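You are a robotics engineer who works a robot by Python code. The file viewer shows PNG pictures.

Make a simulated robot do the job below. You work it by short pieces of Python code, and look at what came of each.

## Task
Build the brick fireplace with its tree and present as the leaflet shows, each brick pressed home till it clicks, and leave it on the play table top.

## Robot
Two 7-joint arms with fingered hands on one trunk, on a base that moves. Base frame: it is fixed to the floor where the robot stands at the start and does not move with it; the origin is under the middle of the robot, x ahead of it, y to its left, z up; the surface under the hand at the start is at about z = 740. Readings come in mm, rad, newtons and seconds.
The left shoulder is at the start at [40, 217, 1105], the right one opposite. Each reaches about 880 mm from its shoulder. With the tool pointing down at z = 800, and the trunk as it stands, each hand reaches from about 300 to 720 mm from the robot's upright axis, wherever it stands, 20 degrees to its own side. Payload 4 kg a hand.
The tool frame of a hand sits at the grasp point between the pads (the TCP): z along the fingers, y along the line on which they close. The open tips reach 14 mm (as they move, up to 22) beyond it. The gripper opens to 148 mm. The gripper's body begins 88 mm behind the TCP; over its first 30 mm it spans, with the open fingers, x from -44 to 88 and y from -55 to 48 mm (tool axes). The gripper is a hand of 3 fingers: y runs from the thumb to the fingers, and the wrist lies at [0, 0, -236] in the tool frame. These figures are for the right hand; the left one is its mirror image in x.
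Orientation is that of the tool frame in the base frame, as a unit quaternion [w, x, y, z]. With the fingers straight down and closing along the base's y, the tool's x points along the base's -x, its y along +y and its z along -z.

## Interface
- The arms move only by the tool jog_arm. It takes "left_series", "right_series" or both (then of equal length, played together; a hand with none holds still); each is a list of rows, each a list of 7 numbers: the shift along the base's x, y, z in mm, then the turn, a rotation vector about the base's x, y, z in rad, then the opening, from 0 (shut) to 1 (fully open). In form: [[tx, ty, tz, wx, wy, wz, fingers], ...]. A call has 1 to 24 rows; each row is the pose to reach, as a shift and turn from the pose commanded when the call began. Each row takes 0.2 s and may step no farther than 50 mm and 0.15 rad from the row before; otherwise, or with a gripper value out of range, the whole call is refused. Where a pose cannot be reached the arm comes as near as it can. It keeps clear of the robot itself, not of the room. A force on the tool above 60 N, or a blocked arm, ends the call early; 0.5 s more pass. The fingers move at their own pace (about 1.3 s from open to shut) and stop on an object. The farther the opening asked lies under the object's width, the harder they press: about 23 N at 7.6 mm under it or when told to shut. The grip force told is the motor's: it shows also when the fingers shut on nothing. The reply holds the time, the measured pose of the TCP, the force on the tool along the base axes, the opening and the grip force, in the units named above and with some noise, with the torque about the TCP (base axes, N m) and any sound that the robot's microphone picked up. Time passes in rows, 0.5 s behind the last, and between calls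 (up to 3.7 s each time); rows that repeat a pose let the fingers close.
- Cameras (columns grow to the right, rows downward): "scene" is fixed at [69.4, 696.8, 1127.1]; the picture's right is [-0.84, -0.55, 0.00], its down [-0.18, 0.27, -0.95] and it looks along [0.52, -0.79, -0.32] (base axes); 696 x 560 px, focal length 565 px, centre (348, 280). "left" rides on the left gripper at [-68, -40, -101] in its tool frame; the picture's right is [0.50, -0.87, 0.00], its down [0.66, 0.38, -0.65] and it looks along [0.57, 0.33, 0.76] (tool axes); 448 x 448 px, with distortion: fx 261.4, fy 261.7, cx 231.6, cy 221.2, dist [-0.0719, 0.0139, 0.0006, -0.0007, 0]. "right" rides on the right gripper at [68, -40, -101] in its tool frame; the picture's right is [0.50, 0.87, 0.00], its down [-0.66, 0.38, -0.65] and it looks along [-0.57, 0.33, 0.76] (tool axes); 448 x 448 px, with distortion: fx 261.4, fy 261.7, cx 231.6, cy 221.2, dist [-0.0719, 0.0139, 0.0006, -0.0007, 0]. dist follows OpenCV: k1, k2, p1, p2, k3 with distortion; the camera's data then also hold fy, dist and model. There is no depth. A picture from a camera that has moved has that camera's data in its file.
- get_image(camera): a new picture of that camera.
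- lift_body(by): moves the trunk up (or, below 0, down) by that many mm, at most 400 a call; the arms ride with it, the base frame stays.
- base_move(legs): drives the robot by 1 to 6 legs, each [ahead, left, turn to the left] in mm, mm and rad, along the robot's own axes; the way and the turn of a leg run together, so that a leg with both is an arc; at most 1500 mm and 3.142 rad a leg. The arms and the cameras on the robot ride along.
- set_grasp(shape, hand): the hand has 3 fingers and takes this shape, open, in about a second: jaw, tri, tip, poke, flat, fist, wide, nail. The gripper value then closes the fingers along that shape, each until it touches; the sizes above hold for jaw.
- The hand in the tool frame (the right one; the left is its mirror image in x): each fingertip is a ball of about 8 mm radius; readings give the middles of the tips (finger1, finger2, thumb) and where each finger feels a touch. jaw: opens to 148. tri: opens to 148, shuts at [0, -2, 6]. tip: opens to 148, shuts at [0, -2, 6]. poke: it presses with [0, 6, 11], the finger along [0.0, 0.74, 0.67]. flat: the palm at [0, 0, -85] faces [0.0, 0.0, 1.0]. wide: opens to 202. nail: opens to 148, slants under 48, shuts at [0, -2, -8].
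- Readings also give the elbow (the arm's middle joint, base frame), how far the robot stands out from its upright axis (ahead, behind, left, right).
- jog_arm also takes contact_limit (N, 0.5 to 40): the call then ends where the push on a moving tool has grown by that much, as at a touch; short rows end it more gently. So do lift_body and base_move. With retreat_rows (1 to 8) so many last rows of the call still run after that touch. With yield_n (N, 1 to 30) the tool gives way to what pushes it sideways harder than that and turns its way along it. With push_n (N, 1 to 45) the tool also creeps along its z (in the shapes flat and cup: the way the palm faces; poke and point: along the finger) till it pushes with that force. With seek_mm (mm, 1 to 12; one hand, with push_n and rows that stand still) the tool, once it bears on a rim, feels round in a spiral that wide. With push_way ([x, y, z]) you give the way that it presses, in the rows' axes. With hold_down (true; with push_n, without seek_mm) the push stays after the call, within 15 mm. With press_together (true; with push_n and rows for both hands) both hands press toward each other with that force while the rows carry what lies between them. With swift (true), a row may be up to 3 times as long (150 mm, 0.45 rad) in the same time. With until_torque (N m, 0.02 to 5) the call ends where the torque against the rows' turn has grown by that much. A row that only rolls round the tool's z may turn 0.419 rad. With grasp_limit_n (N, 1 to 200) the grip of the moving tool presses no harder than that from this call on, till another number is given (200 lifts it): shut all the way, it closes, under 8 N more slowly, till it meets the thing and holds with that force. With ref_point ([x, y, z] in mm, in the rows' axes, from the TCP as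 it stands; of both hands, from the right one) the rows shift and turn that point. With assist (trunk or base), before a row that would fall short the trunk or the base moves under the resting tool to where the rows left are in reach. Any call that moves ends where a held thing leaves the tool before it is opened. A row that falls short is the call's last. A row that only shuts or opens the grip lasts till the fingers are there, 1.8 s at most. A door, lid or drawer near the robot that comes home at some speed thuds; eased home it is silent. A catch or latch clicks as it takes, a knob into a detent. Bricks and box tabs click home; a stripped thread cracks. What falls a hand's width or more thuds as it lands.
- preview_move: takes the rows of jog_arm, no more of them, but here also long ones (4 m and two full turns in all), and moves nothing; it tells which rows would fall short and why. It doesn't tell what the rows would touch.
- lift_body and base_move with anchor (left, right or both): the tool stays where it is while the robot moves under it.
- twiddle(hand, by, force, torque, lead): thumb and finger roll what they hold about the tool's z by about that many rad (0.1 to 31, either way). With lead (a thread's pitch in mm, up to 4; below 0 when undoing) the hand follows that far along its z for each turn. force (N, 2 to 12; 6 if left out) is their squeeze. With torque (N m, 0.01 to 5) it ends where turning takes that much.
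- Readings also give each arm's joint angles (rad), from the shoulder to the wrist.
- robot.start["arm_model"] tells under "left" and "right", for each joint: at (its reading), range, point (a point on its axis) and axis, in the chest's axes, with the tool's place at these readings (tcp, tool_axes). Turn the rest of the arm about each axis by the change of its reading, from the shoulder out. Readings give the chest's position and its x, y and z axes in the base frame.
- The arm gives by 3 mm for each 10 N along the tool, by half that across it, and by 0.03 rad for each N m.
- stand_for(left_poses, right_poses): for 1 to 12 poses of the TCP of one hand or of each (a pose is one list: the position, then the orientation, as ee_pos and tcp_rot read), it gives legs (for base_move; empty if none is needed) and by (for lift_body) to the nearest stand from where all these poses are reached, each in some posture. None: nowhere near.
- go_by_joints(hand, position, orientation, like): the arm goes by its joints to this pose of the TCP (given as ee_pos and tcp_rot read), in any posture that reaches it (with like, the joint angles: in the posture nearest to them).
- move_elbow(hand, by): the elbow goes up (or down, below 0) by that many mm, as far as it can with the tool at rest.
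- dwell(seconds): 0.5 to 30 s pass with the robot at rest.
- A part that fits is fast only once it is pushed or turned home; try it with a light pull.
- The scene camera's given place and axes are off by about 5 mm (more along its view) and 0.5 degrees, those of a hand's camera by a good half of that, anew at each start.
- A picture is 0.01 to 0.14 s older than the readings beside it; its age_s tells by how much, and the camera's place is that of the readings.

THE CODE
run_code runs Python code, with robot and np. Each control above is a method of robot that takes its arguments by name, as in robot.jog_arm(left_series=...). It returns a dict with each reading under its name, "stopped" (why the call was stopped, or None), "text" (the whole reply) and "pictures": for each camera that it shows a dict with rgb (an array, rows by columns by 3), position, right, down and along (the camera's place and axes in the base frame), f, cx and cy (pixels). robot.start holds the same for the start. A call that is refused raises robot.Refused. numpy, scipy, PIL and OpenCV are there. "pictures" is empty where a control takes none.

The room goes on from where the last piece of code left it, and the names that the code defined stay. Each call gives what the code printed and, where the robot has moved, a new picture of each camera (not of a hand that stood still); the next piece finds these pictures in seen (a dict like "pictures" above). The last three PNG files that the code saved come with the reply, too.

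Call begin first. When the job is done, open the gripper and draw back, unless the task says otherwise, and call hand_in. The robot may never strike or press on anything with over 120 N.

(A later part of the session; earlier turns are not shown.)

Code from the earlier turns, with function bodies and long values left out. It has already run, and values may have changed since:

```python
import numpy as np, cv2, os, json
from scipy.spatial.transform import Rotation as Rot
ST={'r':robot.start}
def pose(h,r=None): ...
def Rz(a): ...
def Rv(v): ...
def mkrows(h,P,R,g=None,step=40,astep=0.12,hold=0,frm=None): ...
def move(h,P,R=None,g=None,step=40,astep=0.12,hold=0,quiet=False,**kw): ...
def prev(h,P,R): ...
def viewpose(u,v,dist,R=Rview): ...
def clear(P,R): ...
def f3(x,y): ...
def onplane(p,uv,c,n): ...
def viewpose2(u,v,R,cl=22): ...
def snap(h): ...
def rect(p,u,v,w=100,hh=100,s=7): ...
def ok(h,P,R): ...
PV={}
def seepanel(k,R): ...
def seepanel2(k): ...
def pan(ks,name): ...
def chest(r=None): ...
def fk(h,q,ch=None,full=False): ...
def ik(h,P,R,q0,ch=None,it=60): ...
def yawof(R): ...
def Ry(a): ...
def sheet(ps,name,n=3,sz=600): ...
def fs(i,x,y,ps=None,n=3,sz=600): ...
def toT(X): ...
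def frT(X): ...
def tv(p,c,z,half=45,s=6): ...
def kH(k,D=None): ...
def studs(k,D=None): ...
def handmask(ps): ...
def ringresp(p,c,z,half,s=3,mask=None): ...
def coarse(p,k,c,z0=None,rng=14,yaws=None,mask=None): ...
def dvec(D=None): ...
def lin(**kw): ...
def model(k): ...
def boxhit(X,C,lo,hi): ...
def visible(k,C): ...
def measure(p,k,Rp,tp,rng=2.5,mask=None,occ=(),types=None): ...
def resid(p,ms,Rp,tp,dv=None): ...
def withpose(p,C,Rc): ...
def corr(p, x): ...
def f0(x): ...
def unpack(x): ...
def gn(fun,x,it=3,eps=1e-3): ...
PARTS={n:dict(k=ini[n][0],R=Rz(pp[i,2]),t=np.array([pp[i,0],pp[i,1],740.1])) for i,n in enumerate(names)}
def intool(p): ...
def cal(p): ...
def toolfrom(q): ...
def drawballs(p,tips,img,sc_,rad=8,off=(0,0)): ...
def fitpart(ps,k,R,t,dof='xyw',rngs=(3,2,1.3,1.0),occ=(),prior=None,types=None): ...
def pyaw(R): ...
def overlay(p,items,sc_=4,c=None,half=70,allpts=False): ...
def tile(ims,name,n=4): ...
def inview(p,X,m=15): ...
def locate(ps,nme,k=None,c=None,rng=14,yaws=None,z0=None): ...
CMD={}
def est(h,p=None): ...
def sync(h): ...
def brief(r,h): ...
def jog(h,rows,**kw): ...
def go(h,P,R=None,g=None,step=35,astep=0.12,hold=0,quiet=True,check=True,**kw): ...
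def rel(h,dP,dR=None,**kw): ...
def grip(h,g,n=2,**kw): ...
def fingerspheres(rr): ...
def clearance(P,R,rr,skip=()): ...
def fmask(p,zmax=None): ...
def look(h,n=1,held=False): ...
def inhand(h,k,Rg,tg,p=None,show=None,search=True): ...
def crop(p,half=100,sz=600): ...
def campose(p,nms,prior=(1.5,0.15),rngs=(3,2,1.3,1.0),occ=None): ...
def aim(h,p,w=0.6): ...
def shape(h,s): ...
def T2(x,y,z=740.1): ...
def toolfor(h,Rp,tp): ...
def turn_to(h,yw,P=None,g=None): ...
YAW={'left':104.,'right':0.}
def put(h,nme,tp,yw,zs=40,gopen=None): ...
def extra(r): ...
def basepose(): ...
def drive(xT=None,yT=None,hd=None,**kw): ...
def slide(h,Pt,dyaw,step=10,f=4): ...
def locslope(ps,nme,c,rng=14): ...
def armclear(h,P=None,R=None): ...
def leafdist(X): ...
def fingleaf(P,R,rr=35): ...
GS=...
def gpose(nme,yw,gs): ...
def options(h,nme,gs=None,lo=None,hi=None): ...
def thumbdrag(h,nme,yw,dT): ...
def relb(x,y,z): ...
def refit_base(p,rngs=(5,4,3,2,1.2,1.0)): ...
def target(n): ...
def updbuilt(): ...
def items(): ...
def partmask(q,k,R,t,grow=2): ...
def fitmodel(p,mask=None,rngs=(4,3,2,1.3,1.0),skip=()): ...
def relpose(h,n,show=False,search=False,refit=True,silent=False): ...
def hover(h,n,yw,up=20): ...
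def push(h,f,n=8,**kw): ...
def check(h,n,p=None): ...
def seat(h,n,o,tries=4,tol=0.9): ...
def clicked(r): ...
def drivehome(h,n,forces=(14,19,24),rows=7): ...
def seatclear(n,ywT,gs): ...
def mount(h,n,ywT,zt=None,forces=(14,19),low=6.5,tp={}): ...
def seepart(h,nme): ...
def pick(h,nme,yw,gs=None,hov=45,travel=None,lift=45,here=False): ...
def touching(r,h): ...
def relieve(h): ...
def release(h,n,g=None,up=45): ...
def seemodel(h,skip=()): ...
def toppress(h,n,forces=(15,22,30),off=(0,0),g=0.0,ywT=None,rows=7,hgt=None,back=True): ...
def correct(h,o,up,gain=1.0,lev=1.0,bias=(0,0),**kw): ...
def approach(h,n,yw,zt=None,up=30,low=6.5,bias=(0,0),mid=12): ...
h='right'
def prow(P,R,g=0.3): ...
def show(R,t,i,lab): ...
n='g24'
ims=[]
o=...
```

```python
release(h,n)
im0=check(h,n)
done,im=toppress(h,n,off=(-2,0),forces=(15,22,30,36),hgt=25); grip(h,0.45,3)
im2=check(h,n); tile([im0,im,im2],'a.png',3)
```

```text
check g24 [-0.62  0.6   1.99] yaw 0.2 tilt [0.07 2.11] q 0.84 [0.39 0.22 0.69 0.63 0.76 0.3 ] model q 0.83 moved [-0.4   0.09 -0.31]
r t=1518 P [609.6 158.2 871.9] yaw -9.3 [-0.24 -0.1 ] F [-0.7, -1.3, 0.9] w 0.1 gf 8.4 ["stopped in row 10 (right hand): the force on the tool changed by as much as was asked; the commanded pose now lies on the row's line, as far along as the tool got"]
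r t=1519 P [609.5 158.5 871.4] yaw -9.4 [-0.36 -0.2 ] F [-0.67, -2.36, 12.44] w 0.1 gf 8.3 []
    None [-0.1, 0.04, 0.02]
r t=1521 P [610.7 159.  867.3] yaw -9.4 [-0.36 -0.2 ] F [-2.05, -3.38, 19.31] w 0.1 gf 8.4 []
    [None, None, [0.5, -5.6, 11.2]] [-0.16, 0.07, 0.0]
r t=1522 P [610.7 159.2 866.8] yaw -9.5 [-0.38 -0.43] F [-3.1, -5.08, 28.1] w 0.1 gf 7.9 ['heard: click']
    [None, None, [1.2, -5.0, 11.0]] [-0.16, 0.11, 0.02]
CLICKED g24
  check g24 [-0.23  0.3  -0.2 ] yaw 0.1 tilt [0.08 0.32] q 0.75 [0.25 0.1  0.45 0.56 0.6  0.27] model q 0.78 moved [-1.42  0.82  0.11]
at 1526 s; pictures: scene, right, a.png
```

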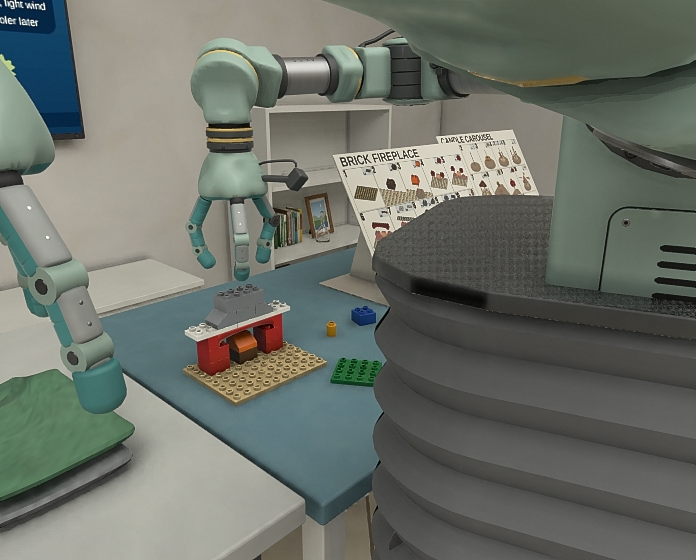

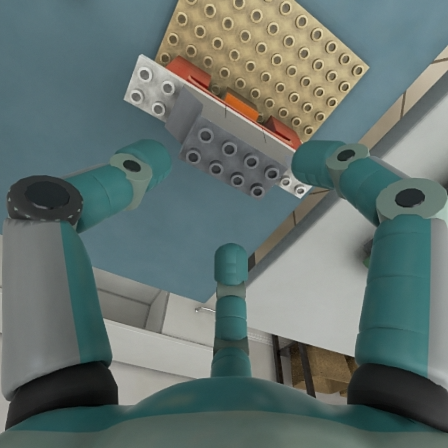

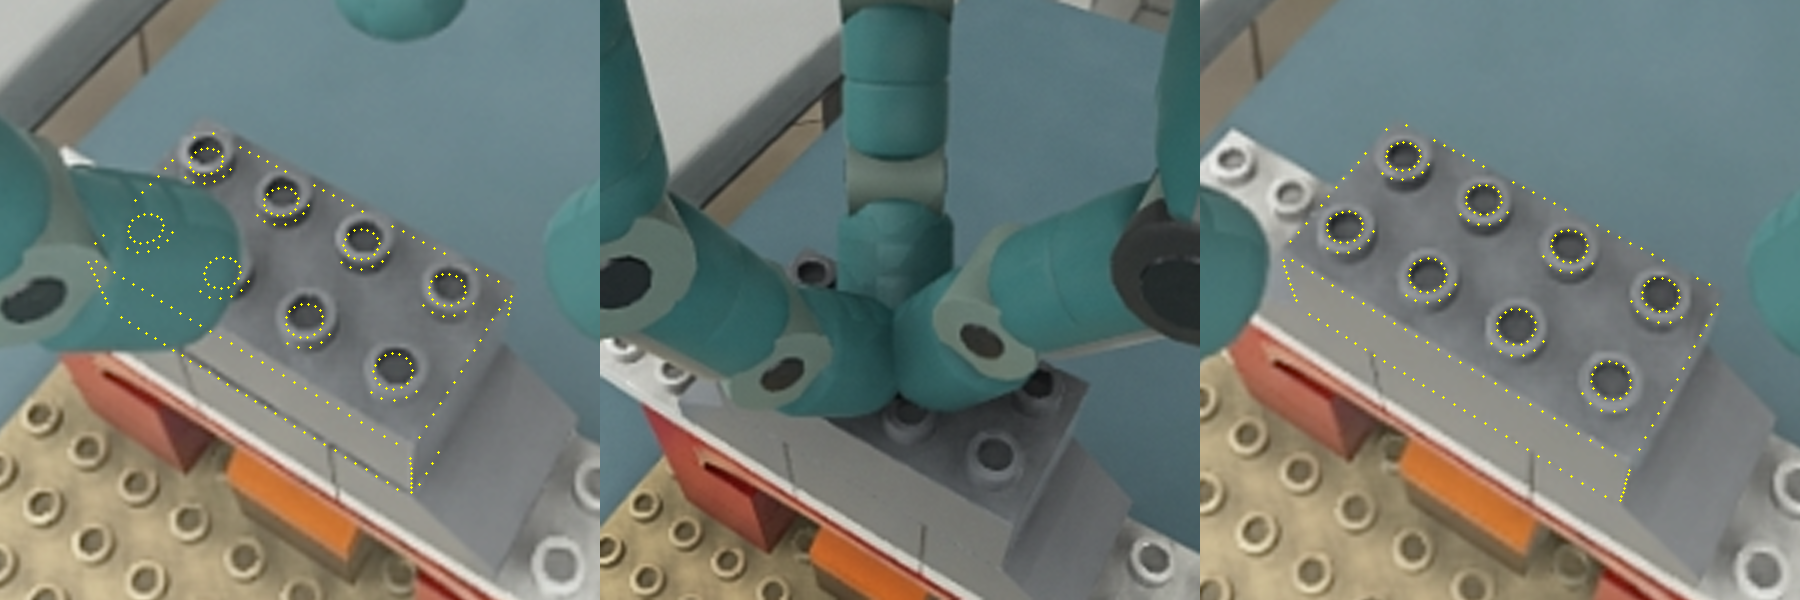

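```python
go(h,[*CMD[h][0][:2],925],step=20)
go(h,T2(470,100,925))
P,R=gpose('gray22',26,GS['b22']); print(armclear(h,[P[0],P[1],870],R))
ims=pick(h,'gray22',26.0,travel=870)
tile([cv2.resize(i,(600,600)) for i in ims],'a.png',2)
```

```text
(132, 0)
  at grasp [ 1.59 -0.46 -0.06]
  at grasp [ 0.31 -1.11  0.22]
gray22 w 33.1 gf 22.8 [[20.7, 10.4, 5.0], [-20.1, 11.1, 5.6], [0.3, -21.1, 4.0]] [[16.0, 11.5, 5.8], [-16.1, 11.3, 5.3], [0.4, -15.7, 4.6]]
in hand b22 t [-0.07 -0.76 20.79] yaw 0.9 tilt [-1.78 -0.41] {'n': 150, 'inl': 134, 'med': 0.1, 'q': 0.76, 'sd': array([0.27, 0.15, 0.4 , 0.48, 0.44, 0.34])}
at 1544 s; pictures: scene, right, a.png
```

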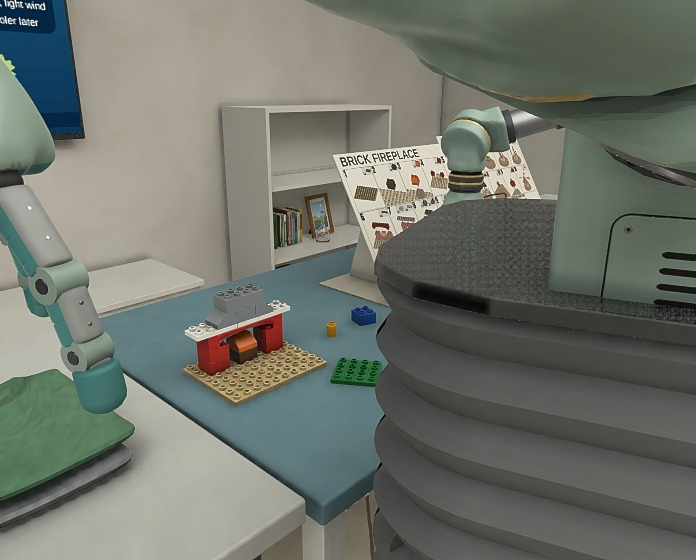

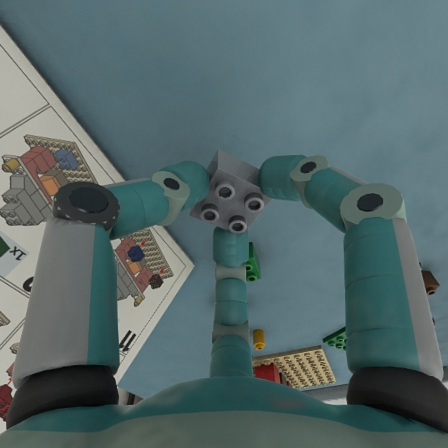

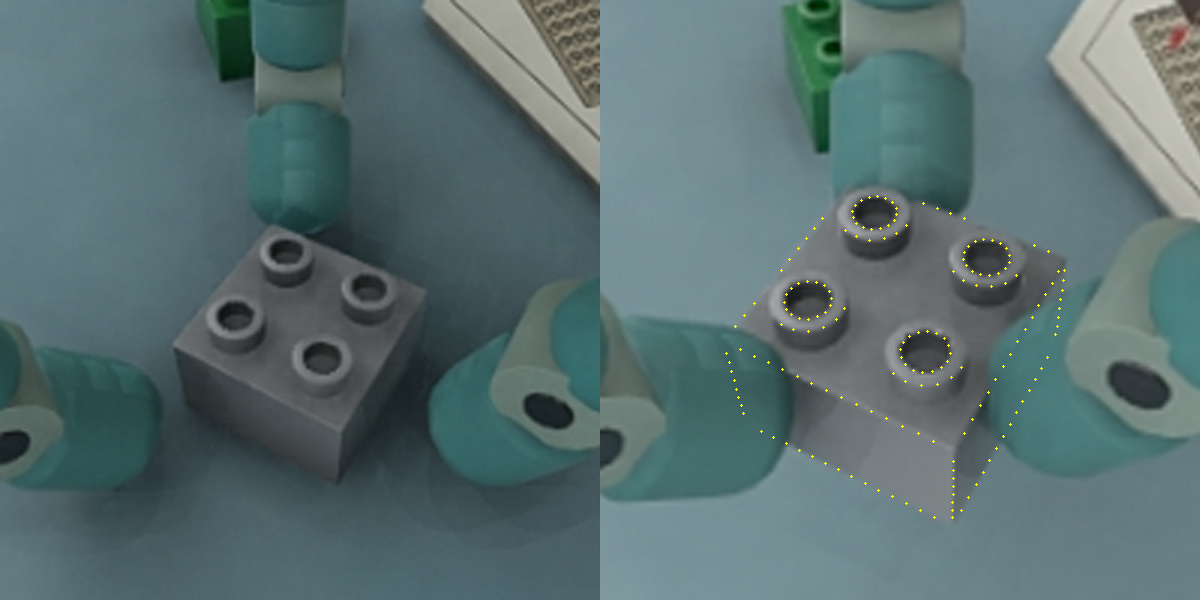

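```python
n='gT'
go(h,[*CMD[h][0][:2],860],step=20); go(h,T2(470,80,925))
done,ims=mount(h,n,0,zt=925)
tile([cv2.resize(i,(600,600)) for i in ims],'a.png',2)
```

```text
gT off [ 0.69  1.43 30.61] yaw -0.1 tilt [0.35 0.31] | hand [-0.04 -0.01 20.68] q 0.8 | model q 0.92 1014 moved [ 0.81  0.58 -0.07]
  gT off [-0.6  -1.09 11.52] yaw -0.1 tilt [-0.19  0.05] | hand [ 0.04  0.   20.6 ] q 0.79 | model q 0.96 909 moved [-0.1   0.12  0.  ]
  gT off [-0.05 -0.73  7.38] yaw 0.3 tilt [0.11 0.17] | hand [-0.06  0.16 20.79] q 0.8 | model q 0.96 912 moved [ 0.56 -0.55 -0.07]
r t=1557 P [611.1 158.4 873. ] yaw -11.7 [1.41 0.32] F [1.6, 0.0, 1.2] w 31.8 gf 22.8 ["stopped in row 12 (right hand): the force on the tool changed by as much as was asked; the commanded pose now lies on the row's line, as far along as the tool got"]
  gT off [-0.06  0.11  3.42] yaw -0.1 tilt [ 0.12 -0.01] | hand [-0.06  0.27 20.72] q 0.79 | model q 0.94 890 moved [-0.15 -0.05 -0.  ]
r t=1558 P [611.  157.9 869.3] yaw -11.8 [1.63 0.18] F [-0.02, -1.11, 8.98] w 31.6 gf 23.0 ['heard: click']
    [[16.2, 11.4, 5.5], [-15.7, 12.3, 5.0], [0.8, -14.6, 4.4]] [0.04, -0.04, -0.03]
  gT off [ 0.05 -0.26  0.38] yaw -0.0 tilt [-0.27 -0.37] | hand [ 0.27 -0.06 19.61] q 0.78 | model q 0.95 893 moved [0.71 0.24 0.06]
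  check gT [-0.2   0.25 -0.28] yaw 0.1 tilt [ 0.07 -0.05] q 0.83 [0.41 0.18 0.77 0.83 0.79 0.42] model q 0.83 moved [-2.28 -0.6   0.18]
CLICKED gT
at 1569 s; pictures: scene, right, a.png
```

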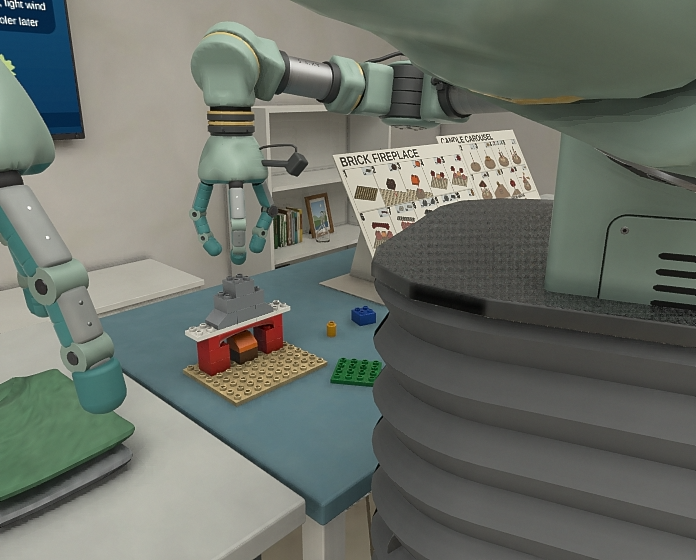

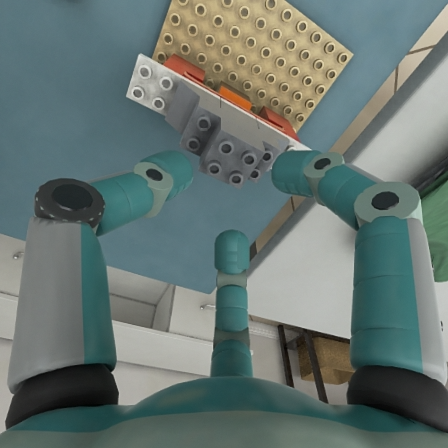

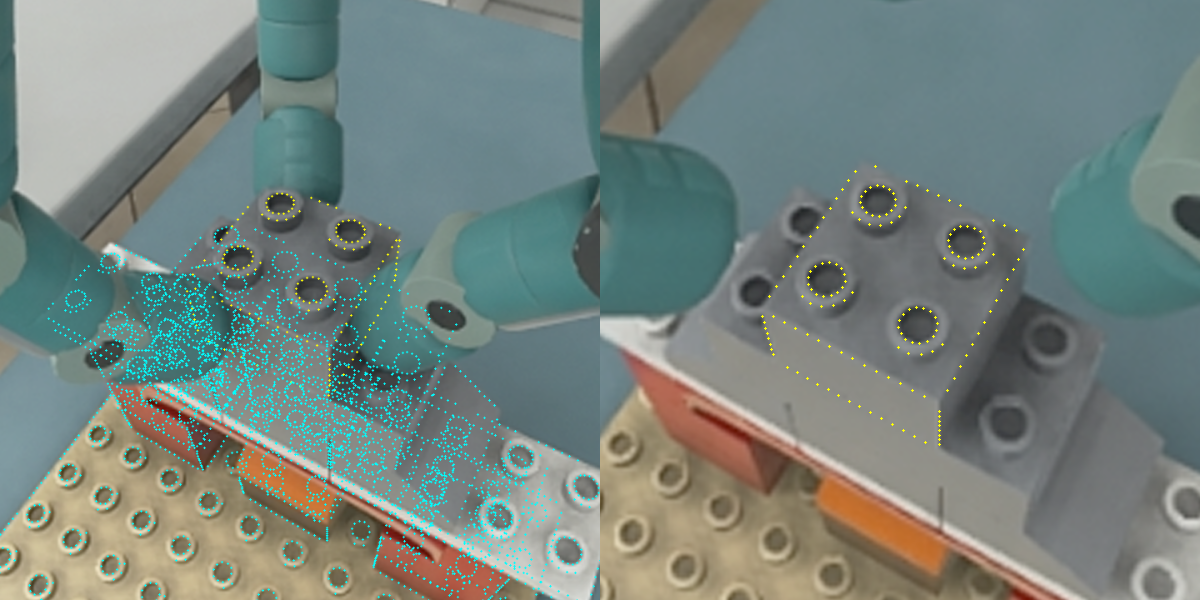

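```python
import os,glob
print(sorted(glob.glob('*')))
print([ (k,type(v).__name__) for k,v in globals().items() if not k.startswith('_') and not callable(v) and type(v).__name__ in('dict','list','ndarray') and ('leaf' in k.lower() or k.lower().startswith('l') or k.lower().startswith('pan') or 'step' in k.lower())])
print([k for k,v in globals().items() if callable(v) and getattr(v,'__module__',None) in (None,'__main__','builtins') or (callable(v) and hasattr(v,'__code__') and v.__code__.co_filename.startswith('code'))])
```

```text
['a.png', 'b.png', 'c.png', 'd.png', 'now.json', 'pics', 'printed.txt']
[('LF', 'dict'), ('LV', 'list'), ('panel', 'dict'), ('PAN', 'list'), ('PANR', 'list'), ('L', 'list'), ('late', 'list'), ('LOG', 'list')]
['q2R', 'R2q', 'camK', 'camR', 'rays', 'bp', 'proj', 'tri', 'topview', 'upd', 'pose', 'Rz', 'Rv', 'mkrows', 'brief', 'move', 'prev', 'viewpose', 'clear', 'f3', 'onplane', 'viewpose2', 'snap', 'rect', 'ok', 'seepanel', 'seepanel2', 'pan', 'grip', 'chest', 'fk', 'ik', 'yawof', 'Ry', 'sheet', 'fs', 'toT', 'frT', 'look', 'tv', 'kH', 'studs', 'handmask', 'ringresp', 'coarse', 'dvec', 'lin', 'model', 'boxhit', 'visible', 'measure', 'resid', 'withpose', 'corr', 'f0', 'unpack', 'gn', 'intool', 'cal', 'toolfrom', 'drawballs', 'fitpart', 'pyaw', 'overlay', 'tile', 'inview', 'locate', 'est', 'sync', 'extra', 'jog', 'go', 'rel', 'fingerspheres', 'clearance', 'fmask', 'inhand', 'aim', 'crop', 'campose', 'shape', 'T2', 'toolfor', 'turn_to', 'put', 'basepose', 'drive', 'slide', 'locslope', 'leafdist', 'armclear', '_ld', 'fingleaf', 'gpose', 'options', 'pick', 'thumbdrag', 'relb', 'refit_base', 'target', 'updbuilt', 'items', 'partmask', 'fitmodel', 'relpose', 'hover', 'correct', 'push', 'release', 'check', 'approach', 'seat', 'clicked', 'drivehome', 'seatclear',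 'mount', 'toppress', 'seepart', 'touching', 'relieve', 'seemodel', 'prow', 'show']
at 1569 s; pictures: none, as the robot has not moved
```

```python
print(PV.keys())
pan([9,10],'a.png'); pan([11,12],'b.png')
if 13 in PV or 14 in PV: pan([13,14],'c.png')
```

```text
dict_keys([10, 14, 9, 4, 5, 3, 8, 13, 12, 7, 2, 6, 11])
at 1569 s; pictures: a.png, b.png, c.png
```

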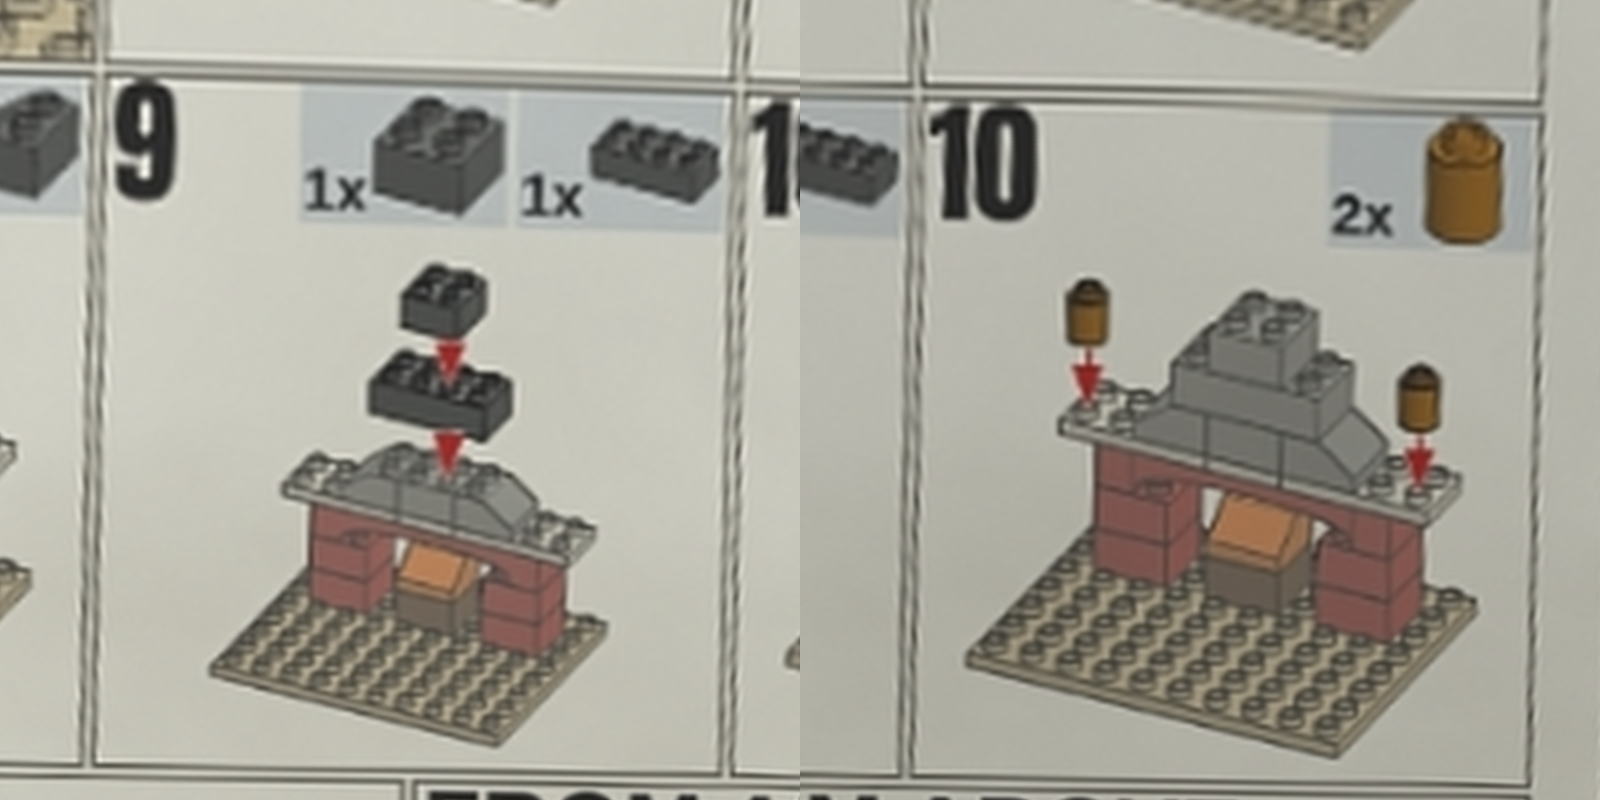

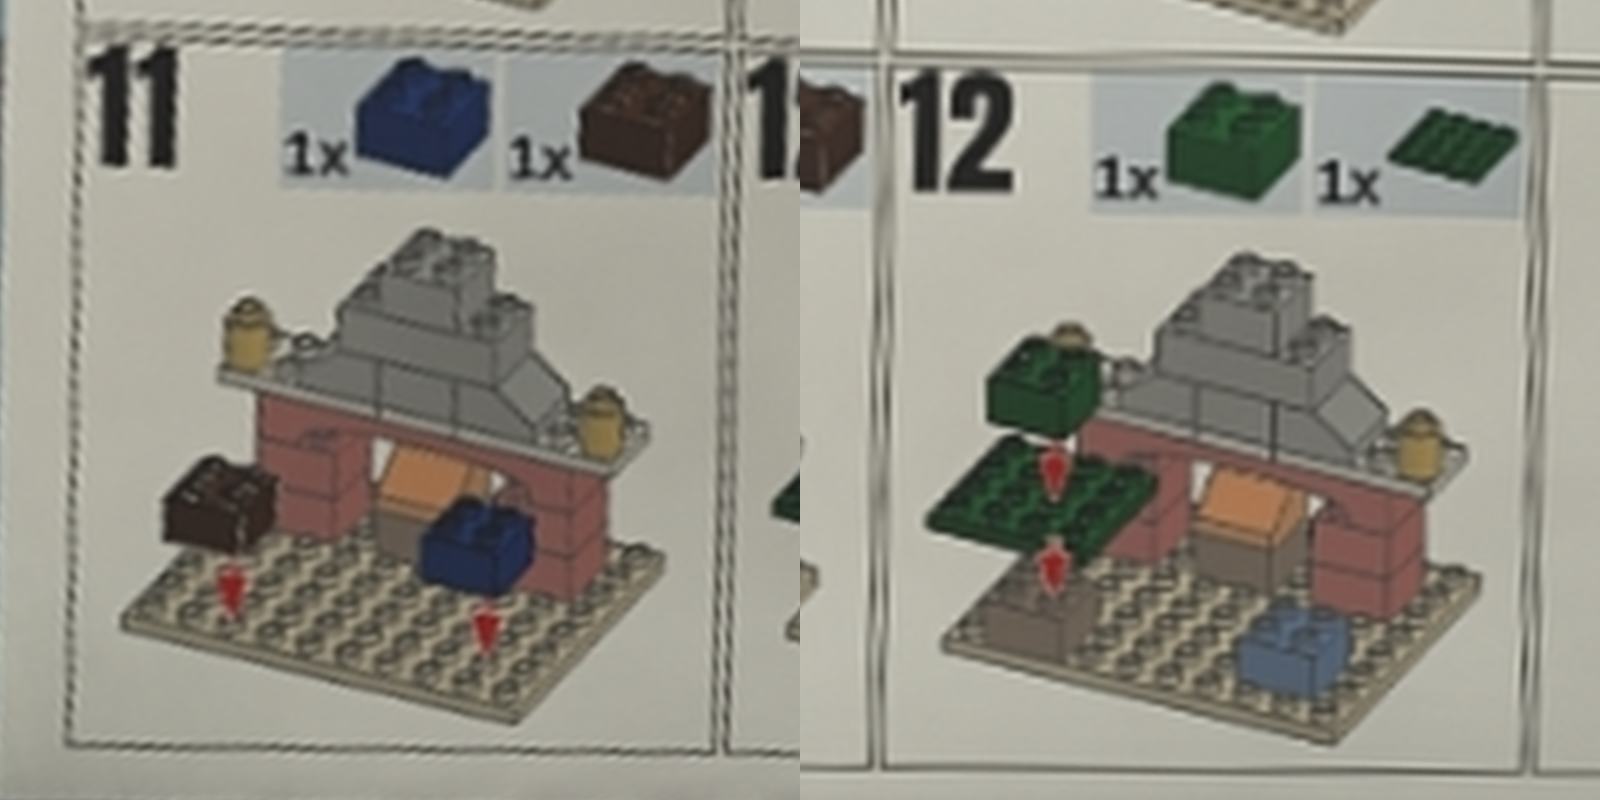

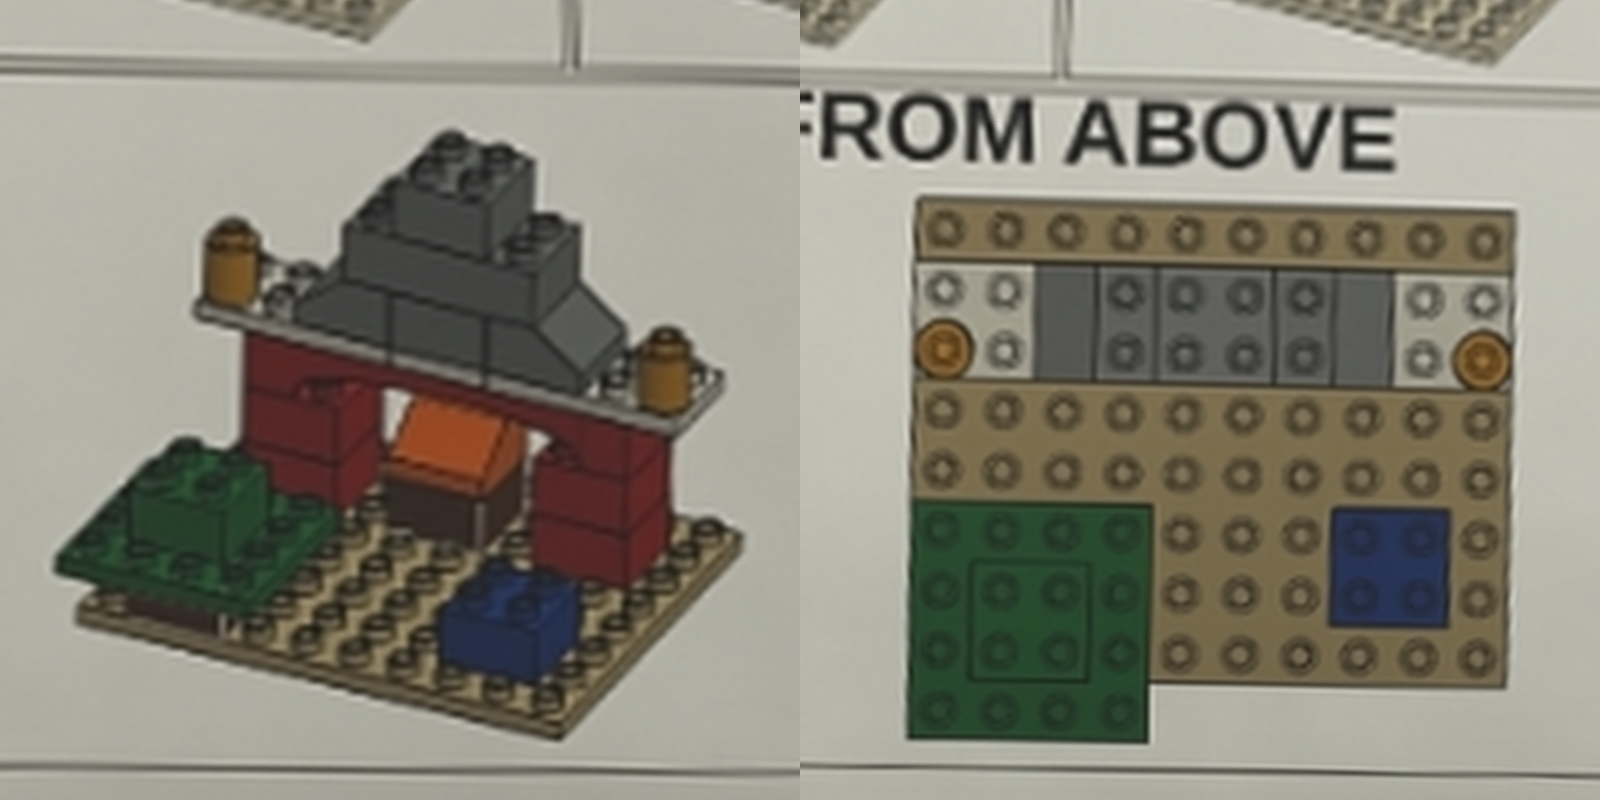

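```python
GS['round']=dict(shape='jaw',y=0,z=21.0,g=0.22,f=12)
yw=pyaw(PARTS['base']['R'])+90
P,R=gpose('y2',yw,GS['round']); print(clearance(P,R,8+74*0.22,['y2']),clearance(P+[0,0,40],R,8+74*0.22,['y2']),armclear(h,P+[0,0,45],R))
for y in (0,): print(seatclear('cR',y,GS['round']))
go(h,[*CMD[h][0][:2],925],step=20); go(h,[P[0],P[1],925])
ims=pick(h,'y2',yw,travel=900)
tile([cv2.resize(i,(600,600)) for i in ims],'a.png',2)
```

```text
(15.1, 'blue') (41.6, 'blue') (128, 0)
[(-0.8, 'sR'), (-0.9, 'sR')]
  at grasp [ 0.49  0.52 -0.8 ]
y2 w 12.4 gf 12.2 [[10.9, 6.2, 5.6], [-12.1, 6.2, 5.0], [-0.1, -13.6, 4.2]] [[6.2, 3.9, 6.5], [-8.1, 4.0, 5.1], [-1.1, -7.6, 5.0]]
in hand round t [-1.54  0.43 20.18] yaw 10.6 tilt [ 0.19 -0.53] {'n': 57, 'inl': 50, 'med': 0.2, 'q': 0.78, 'sd': array([0.65, 0.39, 1.  , 1.16, 0.98])}
at 1583 s; pictures: scene, right, a.png
```

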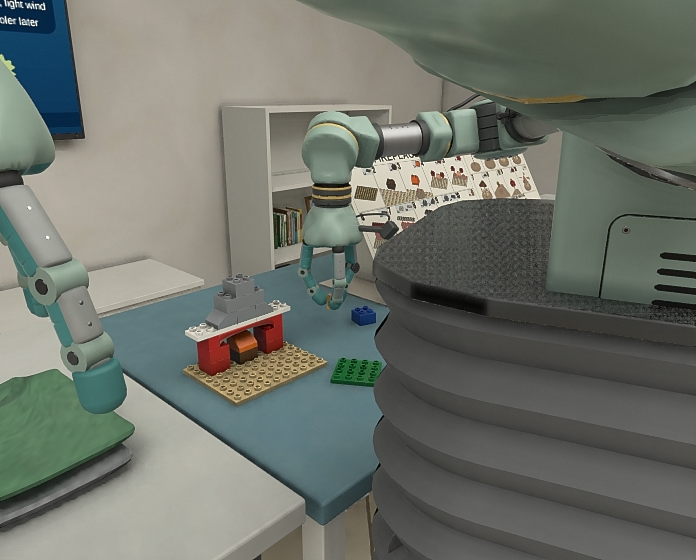

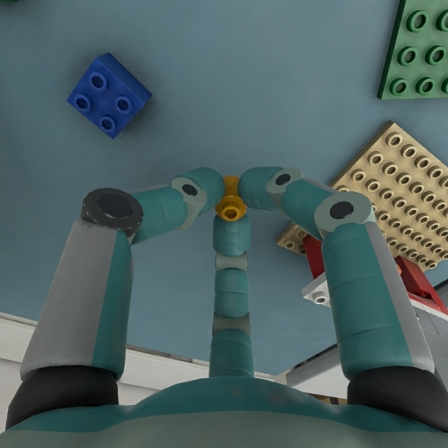

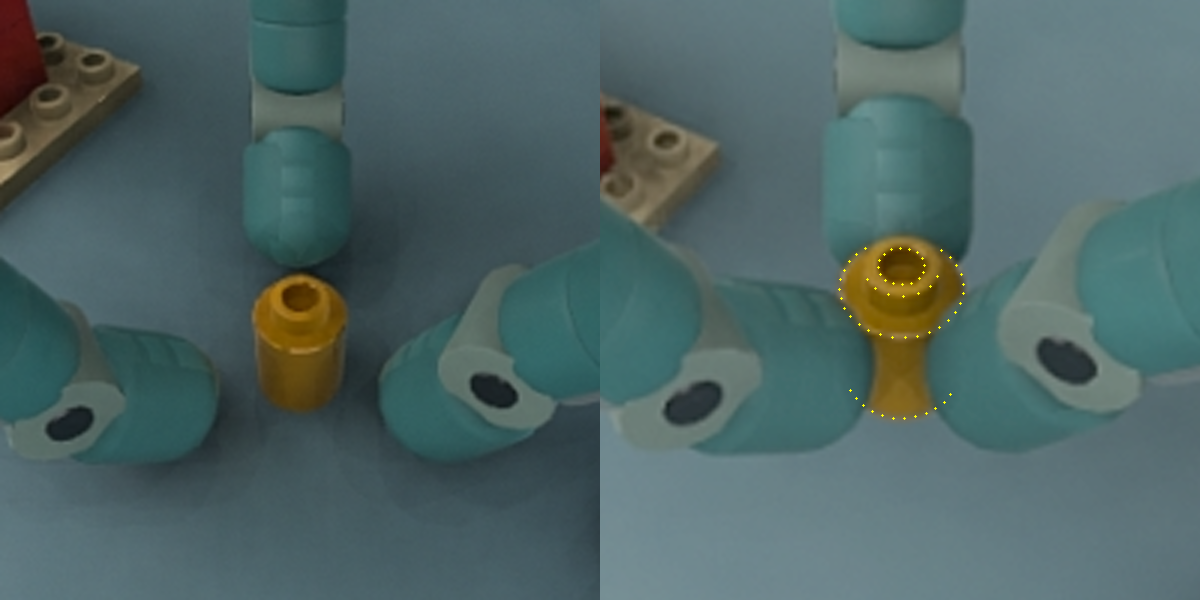

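```python
n='cR'
P_,R_=hover(h,n,yw,30); print(P_,np.degrees(Rot.from_matrix(R_@Ry(yw).T).as_rotvec()))
o=approach(h,n,yw,zt=880); ims=[o['im']]
r=correct(h,o,-1,gain=0.6,step=0.6,contact_limit=2.5); o=relpose(h,n,True); ims.append(o['im'])
tile(ims,'a.png',2)
```

```text
[586.19  88.68 860.7 ] [-0.09  0.56  0.  ]
  cR off [ 0.71 -0.72 30.68] yaw -0.0 tilt [0.01 0.16] | hand [-1.58  0.32 20.  ] q 0.84 | model q 0.96 1025 moved [0.1  0.93 0.08]
  cR off [ 0.11  0.21 12.13] yaw -0.0 tilt [-1.61  0.41] | hand [-0.61  0.24 19.53] q 0.78 | model q 0.96 956 moved [ 0.33 -0.9   0.01]
  cR off [0.07 0.96 6.27] yaw -0.0 tilt [1.6  0.08] | hand [-1.32  0.38 19.67] q 0.77 | model q 0.97 920 moved [ 0.64  0.56 -0.02]
r t=1592 P [588.   90.4 834.4] yaw -10.7 [-1.03  0.1 ] F [0.0, 0.7, 0.8] w 12.4 gf 11.7 ["stopped in row 10 (right hand): the force on the tool changed by as much as was asked; the commanded pose now lies on the row's line, as far along as the tool got"]
  cR off [-0.32  0.45  2.39] yaw -0.0 tilt [1.09 0.5 ] | hand [-1.22  0.38 19.42] q 0.73 | model q 0.95 887 moved [-0.89 -0.32  0.04]
at 1593 s; pictures: scene, right, a.png
```

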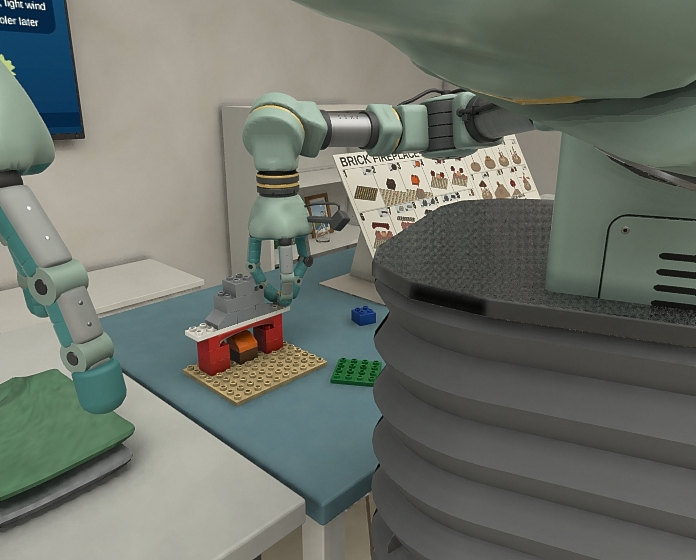

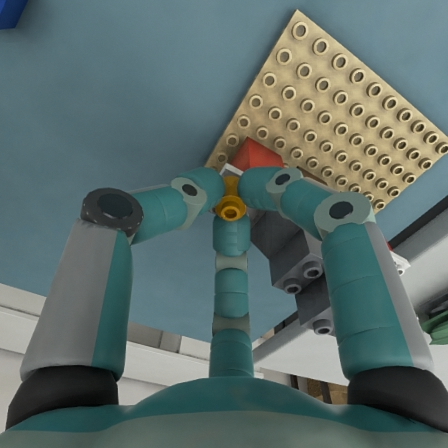

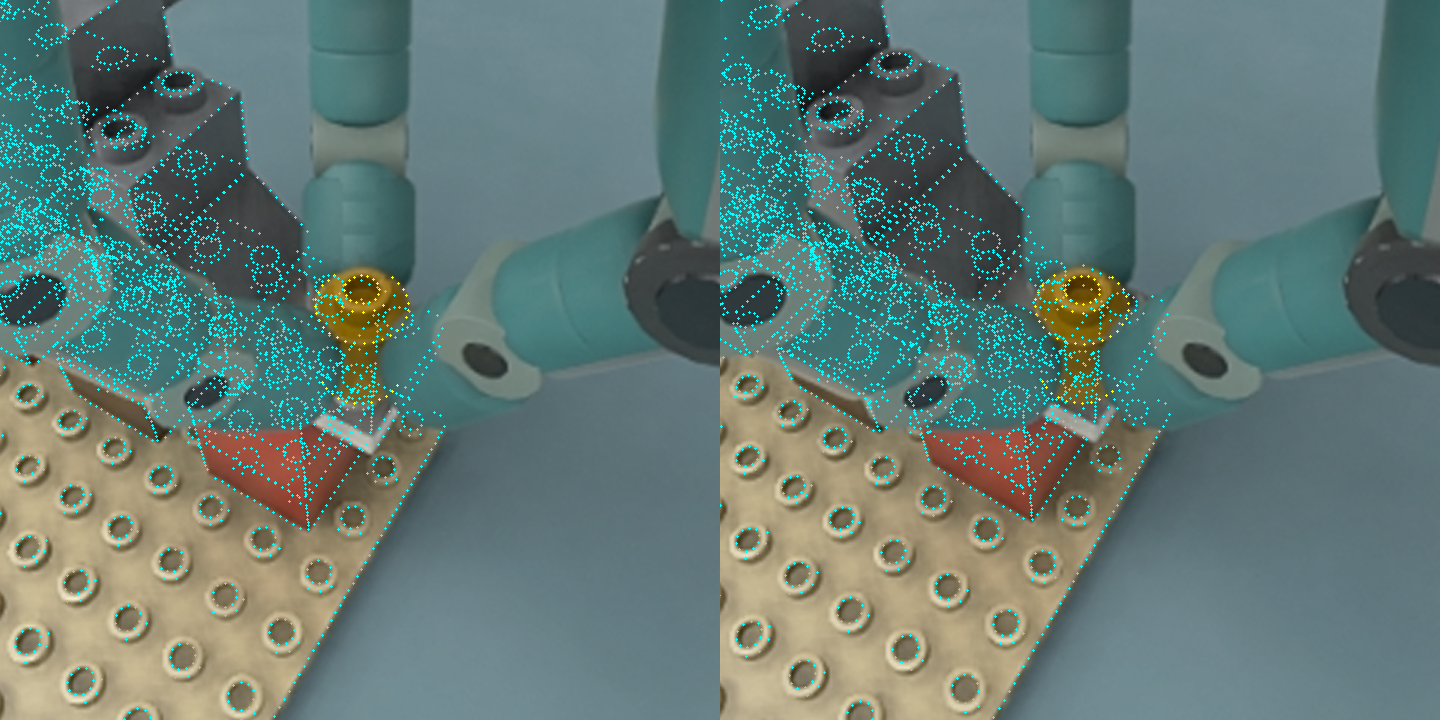

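```python
ims=[]
for f in (6,10):
    r=push(h,f,7); o=relpose(h,n,True); ims.append(cv2.resize(crop(look(h,2),70),(720,720)))
    if clicked(r) or abs(o['tilt']).max()>5: break
tile(ims,'a.png',2)
```

```text
r t=1594 P [587.8  90.3 829.6] yaw -10.8 [-1.04 -0.02] F [-0.22, 0.19, 3.43] w 12.5 gf 12.2 ['heard: click']
    [[5.8, 2.3, 5.8], [-7.7, 4.2, 4.9], [-1.3, -8.2, 4.9]] [0.01, 0.02, 0.05]
  cR off [-0.18  0.62 -0.6 ] yaw -0.0 tilt [ 0.87 -0.03] | hand [-1.3   0.15 19.09] q 0.74 | model q 0.95 858 moved [-0.66  0.43  0.06]
at 1594 s; pictures: scene, right, a.png
```

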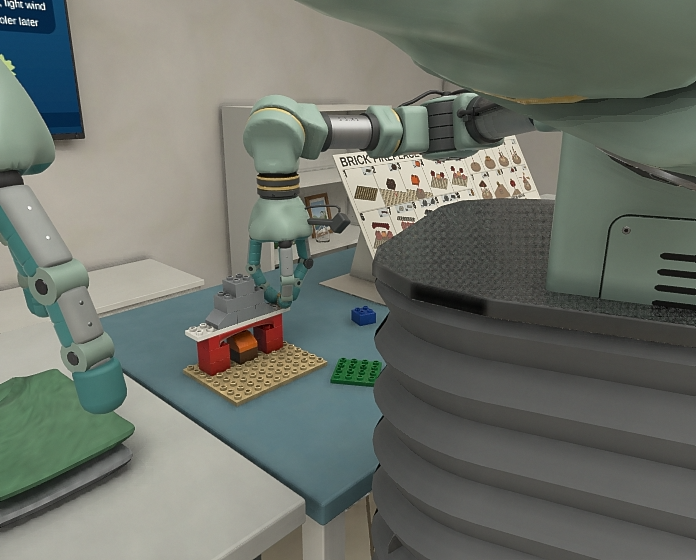

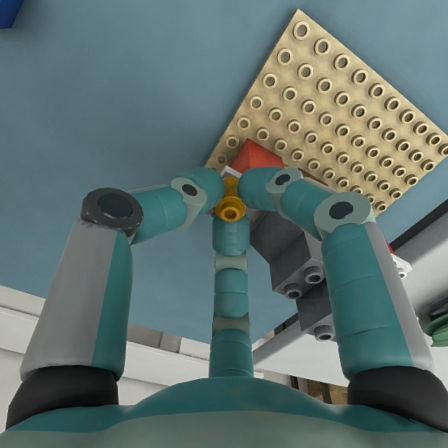

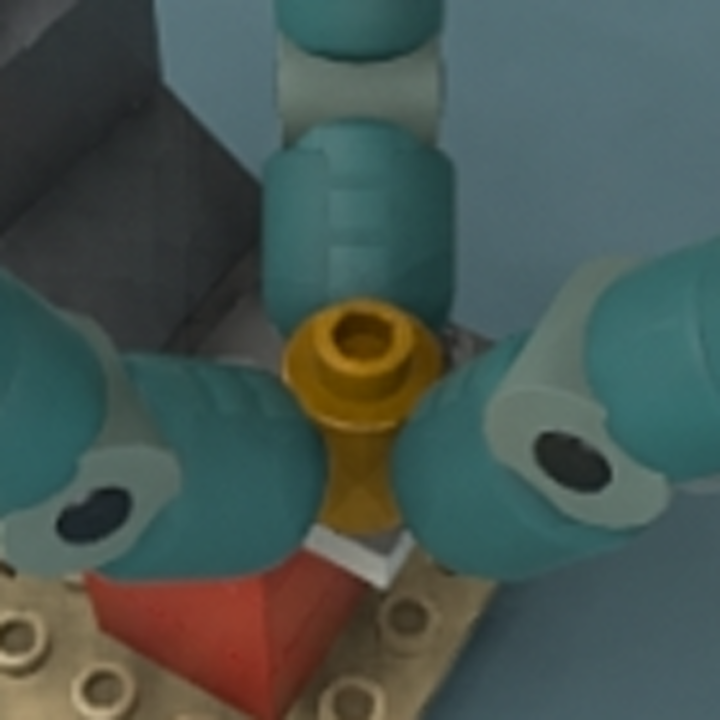

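```python
release(h,n,0.19,up=50)
im=check(h,n); tile([im],'a.png')
ywL=pyaw(PARTS['base']['R'])+270
P,R=gpose('y1',ywL,GS['round']); print(ywL,P,clearance(P,R,8+74*0.22,['y1']),clearance(P+[0,0,40],R,8+74*0.22,['y1']),armclear(h,P+[0,0,45],R))
```

```text
check cR [-0.09  0.74 -1.75] yaw 0.0 tilt [ 0.23 -0.64] q 0.68 [0.99 0.35 1.92 2.04 1.81] model q 0.95 moved [ 0.59 -1.58 -0.17]
169.37973029500884 [364.04  69.02 761.1 ] (26.6, 'brown') (43.2, 'brown') (270, 0)
at 1602 s; pictures: scene, right, a.png
```

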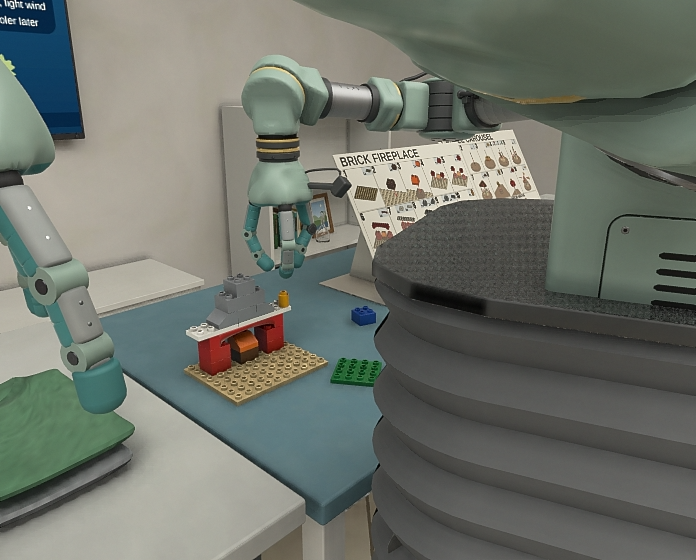

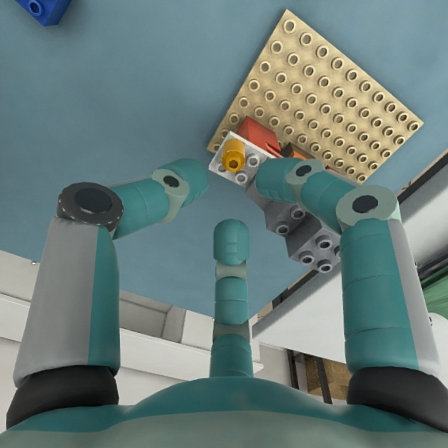

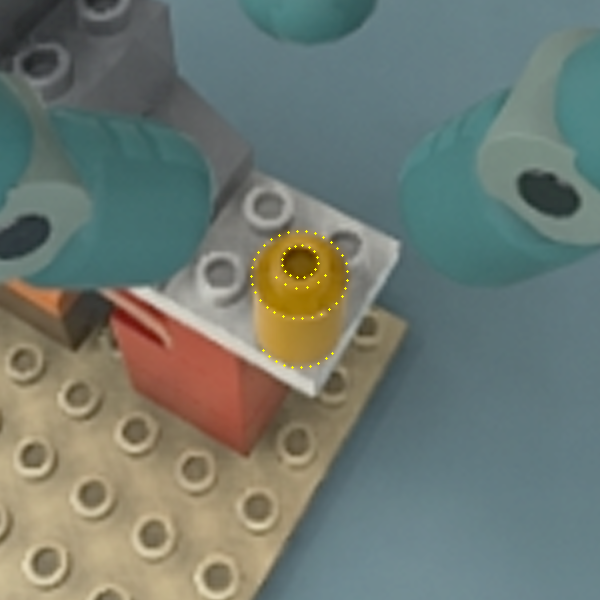

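```python
go(h,[*CMD[h][0][:2],920],step=20); go(h,T2(430,130,920))
ims=pick(h,'y1',ywL,travel=880)
tile([cv2.resize(i,(600,600)) for i in ims],'a.png',2)
```

```text
Traceback (most recent call last):
  File "code148", line 2, in <module>
    ims=pick(h,'y1',ywL,travel=880)
  File "code84", line 16, in pick
    turn_to(h,yw,[P[0],P[1],max(travel or 850,P[2]+hov)],g=gs['g'])
    ~~~~~~~^^^^^^^^^^^^^^^^^^^^^^^^^^^^^^^^^^^^^^^^^^^^^^^^^^^^^^^^
  File "code40", line 14, in turn_to
    go(h,P0_+(P-P0_)*i/n,Ry(y0+(yw-y0)*i/n),g=g,astep=0.14); YAW[h]=y0+(yw-y0)*i/n
    ~~^^^^^^^^^^^^^^^^^^^^^^^^^^^^^^^^^^^^^^^^^^^^^^^^^^^^^
  File "code31", line 35, in go
    if 'every row is in reach' not in t: raise RuntimeError('reach: '+t)
                                         ^^^^^^^^^^^^^^^^^^^^^^^^^^^^^^^
RuntimeError: reach: right hand would fall short: row 4, 5, 6, 7, 8, 9, 10, 11, 12 (row 4: joint 4 at its end (1 is at the shoulder); short by 5.0 mm and 0.14 rad; the last pose is in reach with the trunk moved by 150.0 mm; with assist the robot looks for a place from which the rows are in reach)
right fingertips at the last pose, as now bent (base frame): [[383.0, 55.0, 873.0], [341.0, 63.0, 873.0], [369.0, 94.0, 873.0]]
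at 1608 s; pictures: scene, right
```

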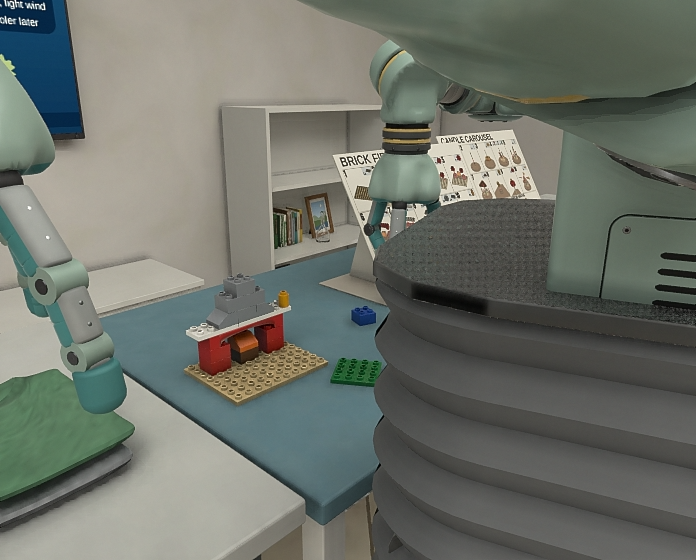

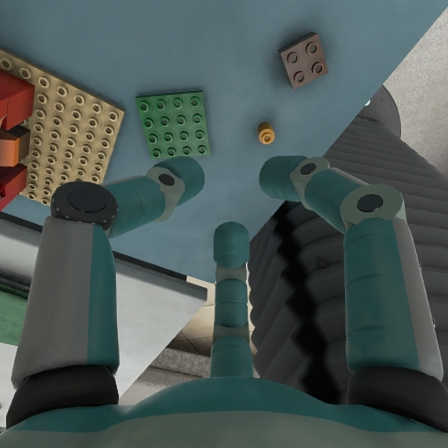

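```python
sync(h); Pc,Rc=CMD[h]; print(Pc,YAW[h],yawof(Rc))
P,R=gpose('y1',ywL,GS['round'])
for z in (850,820,805):
    print(z,robot.preview_move(right_series=[prow([Pc[0]+20,Pc[1],z],Rc),prow([P[0],P[1],z],R),prow(P+[0,0,45],R),prow(P,R)])['text'])
print(ST['r']['right_joint angles'], robot.start['arm_model']['right'].keys() if isinstance(robot.start['arm_model']['right'],dict) else '')
```

```text
[405.31  61.73 899.21] 79.34265334954996 79.57282062387843
850 right hand would fall short: row 2, 3 (row 2: joint 4 at its end (1 is at the shoulder); short by 27.0 mm and 0.628 rad; another posture of the arm reaches the last pose; with assist the robot looks for a place from which the rows are in reach)
right fingertips at the last pose, as now bent (base frame): [[382.0, 53.0, 755.0], [341.0, 61.0, 755.0], [368.0, 93.0, 755.0]]
820 right hand would fall short: row 2, 3 (row 2: joint 4 at its end (1 is at the shoulder); short by 18.0 mm and 0.419 rad; another posture of the arm reaches the last pose; with assist the robot looks for a place from which the rows are in reach)
right fingertips at the last pose, as now bent (base frame): [[382.0, 53.0, 755.0], [341.0, 61.0, 755.0], [368.0, 93.0, 755.0]]
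805 right hand would fall short: row 2, 3 (row 2: joint 4 at its end (1 is at the shoulder); short by 12.0 mm and 0.227 rad; another posture of the arm reaches the last pose; with assist the robot looks for a place from which the rows are in reach)
right fingertips at the last pose, as now bent (base frame): [[382.0, 53.0, 755.0], [341.0, 61.0, 755.0], [368.0, 93.0, 755.0]]
[1.48, 1.054, -1.471, 2.525, -2.25, 1.998, 1.161] dict_keys(['at', 'range', 'point', 'axis', 'slides', 'tcp', 'tool_axes'])
at 1608 s; pictures: scene
```

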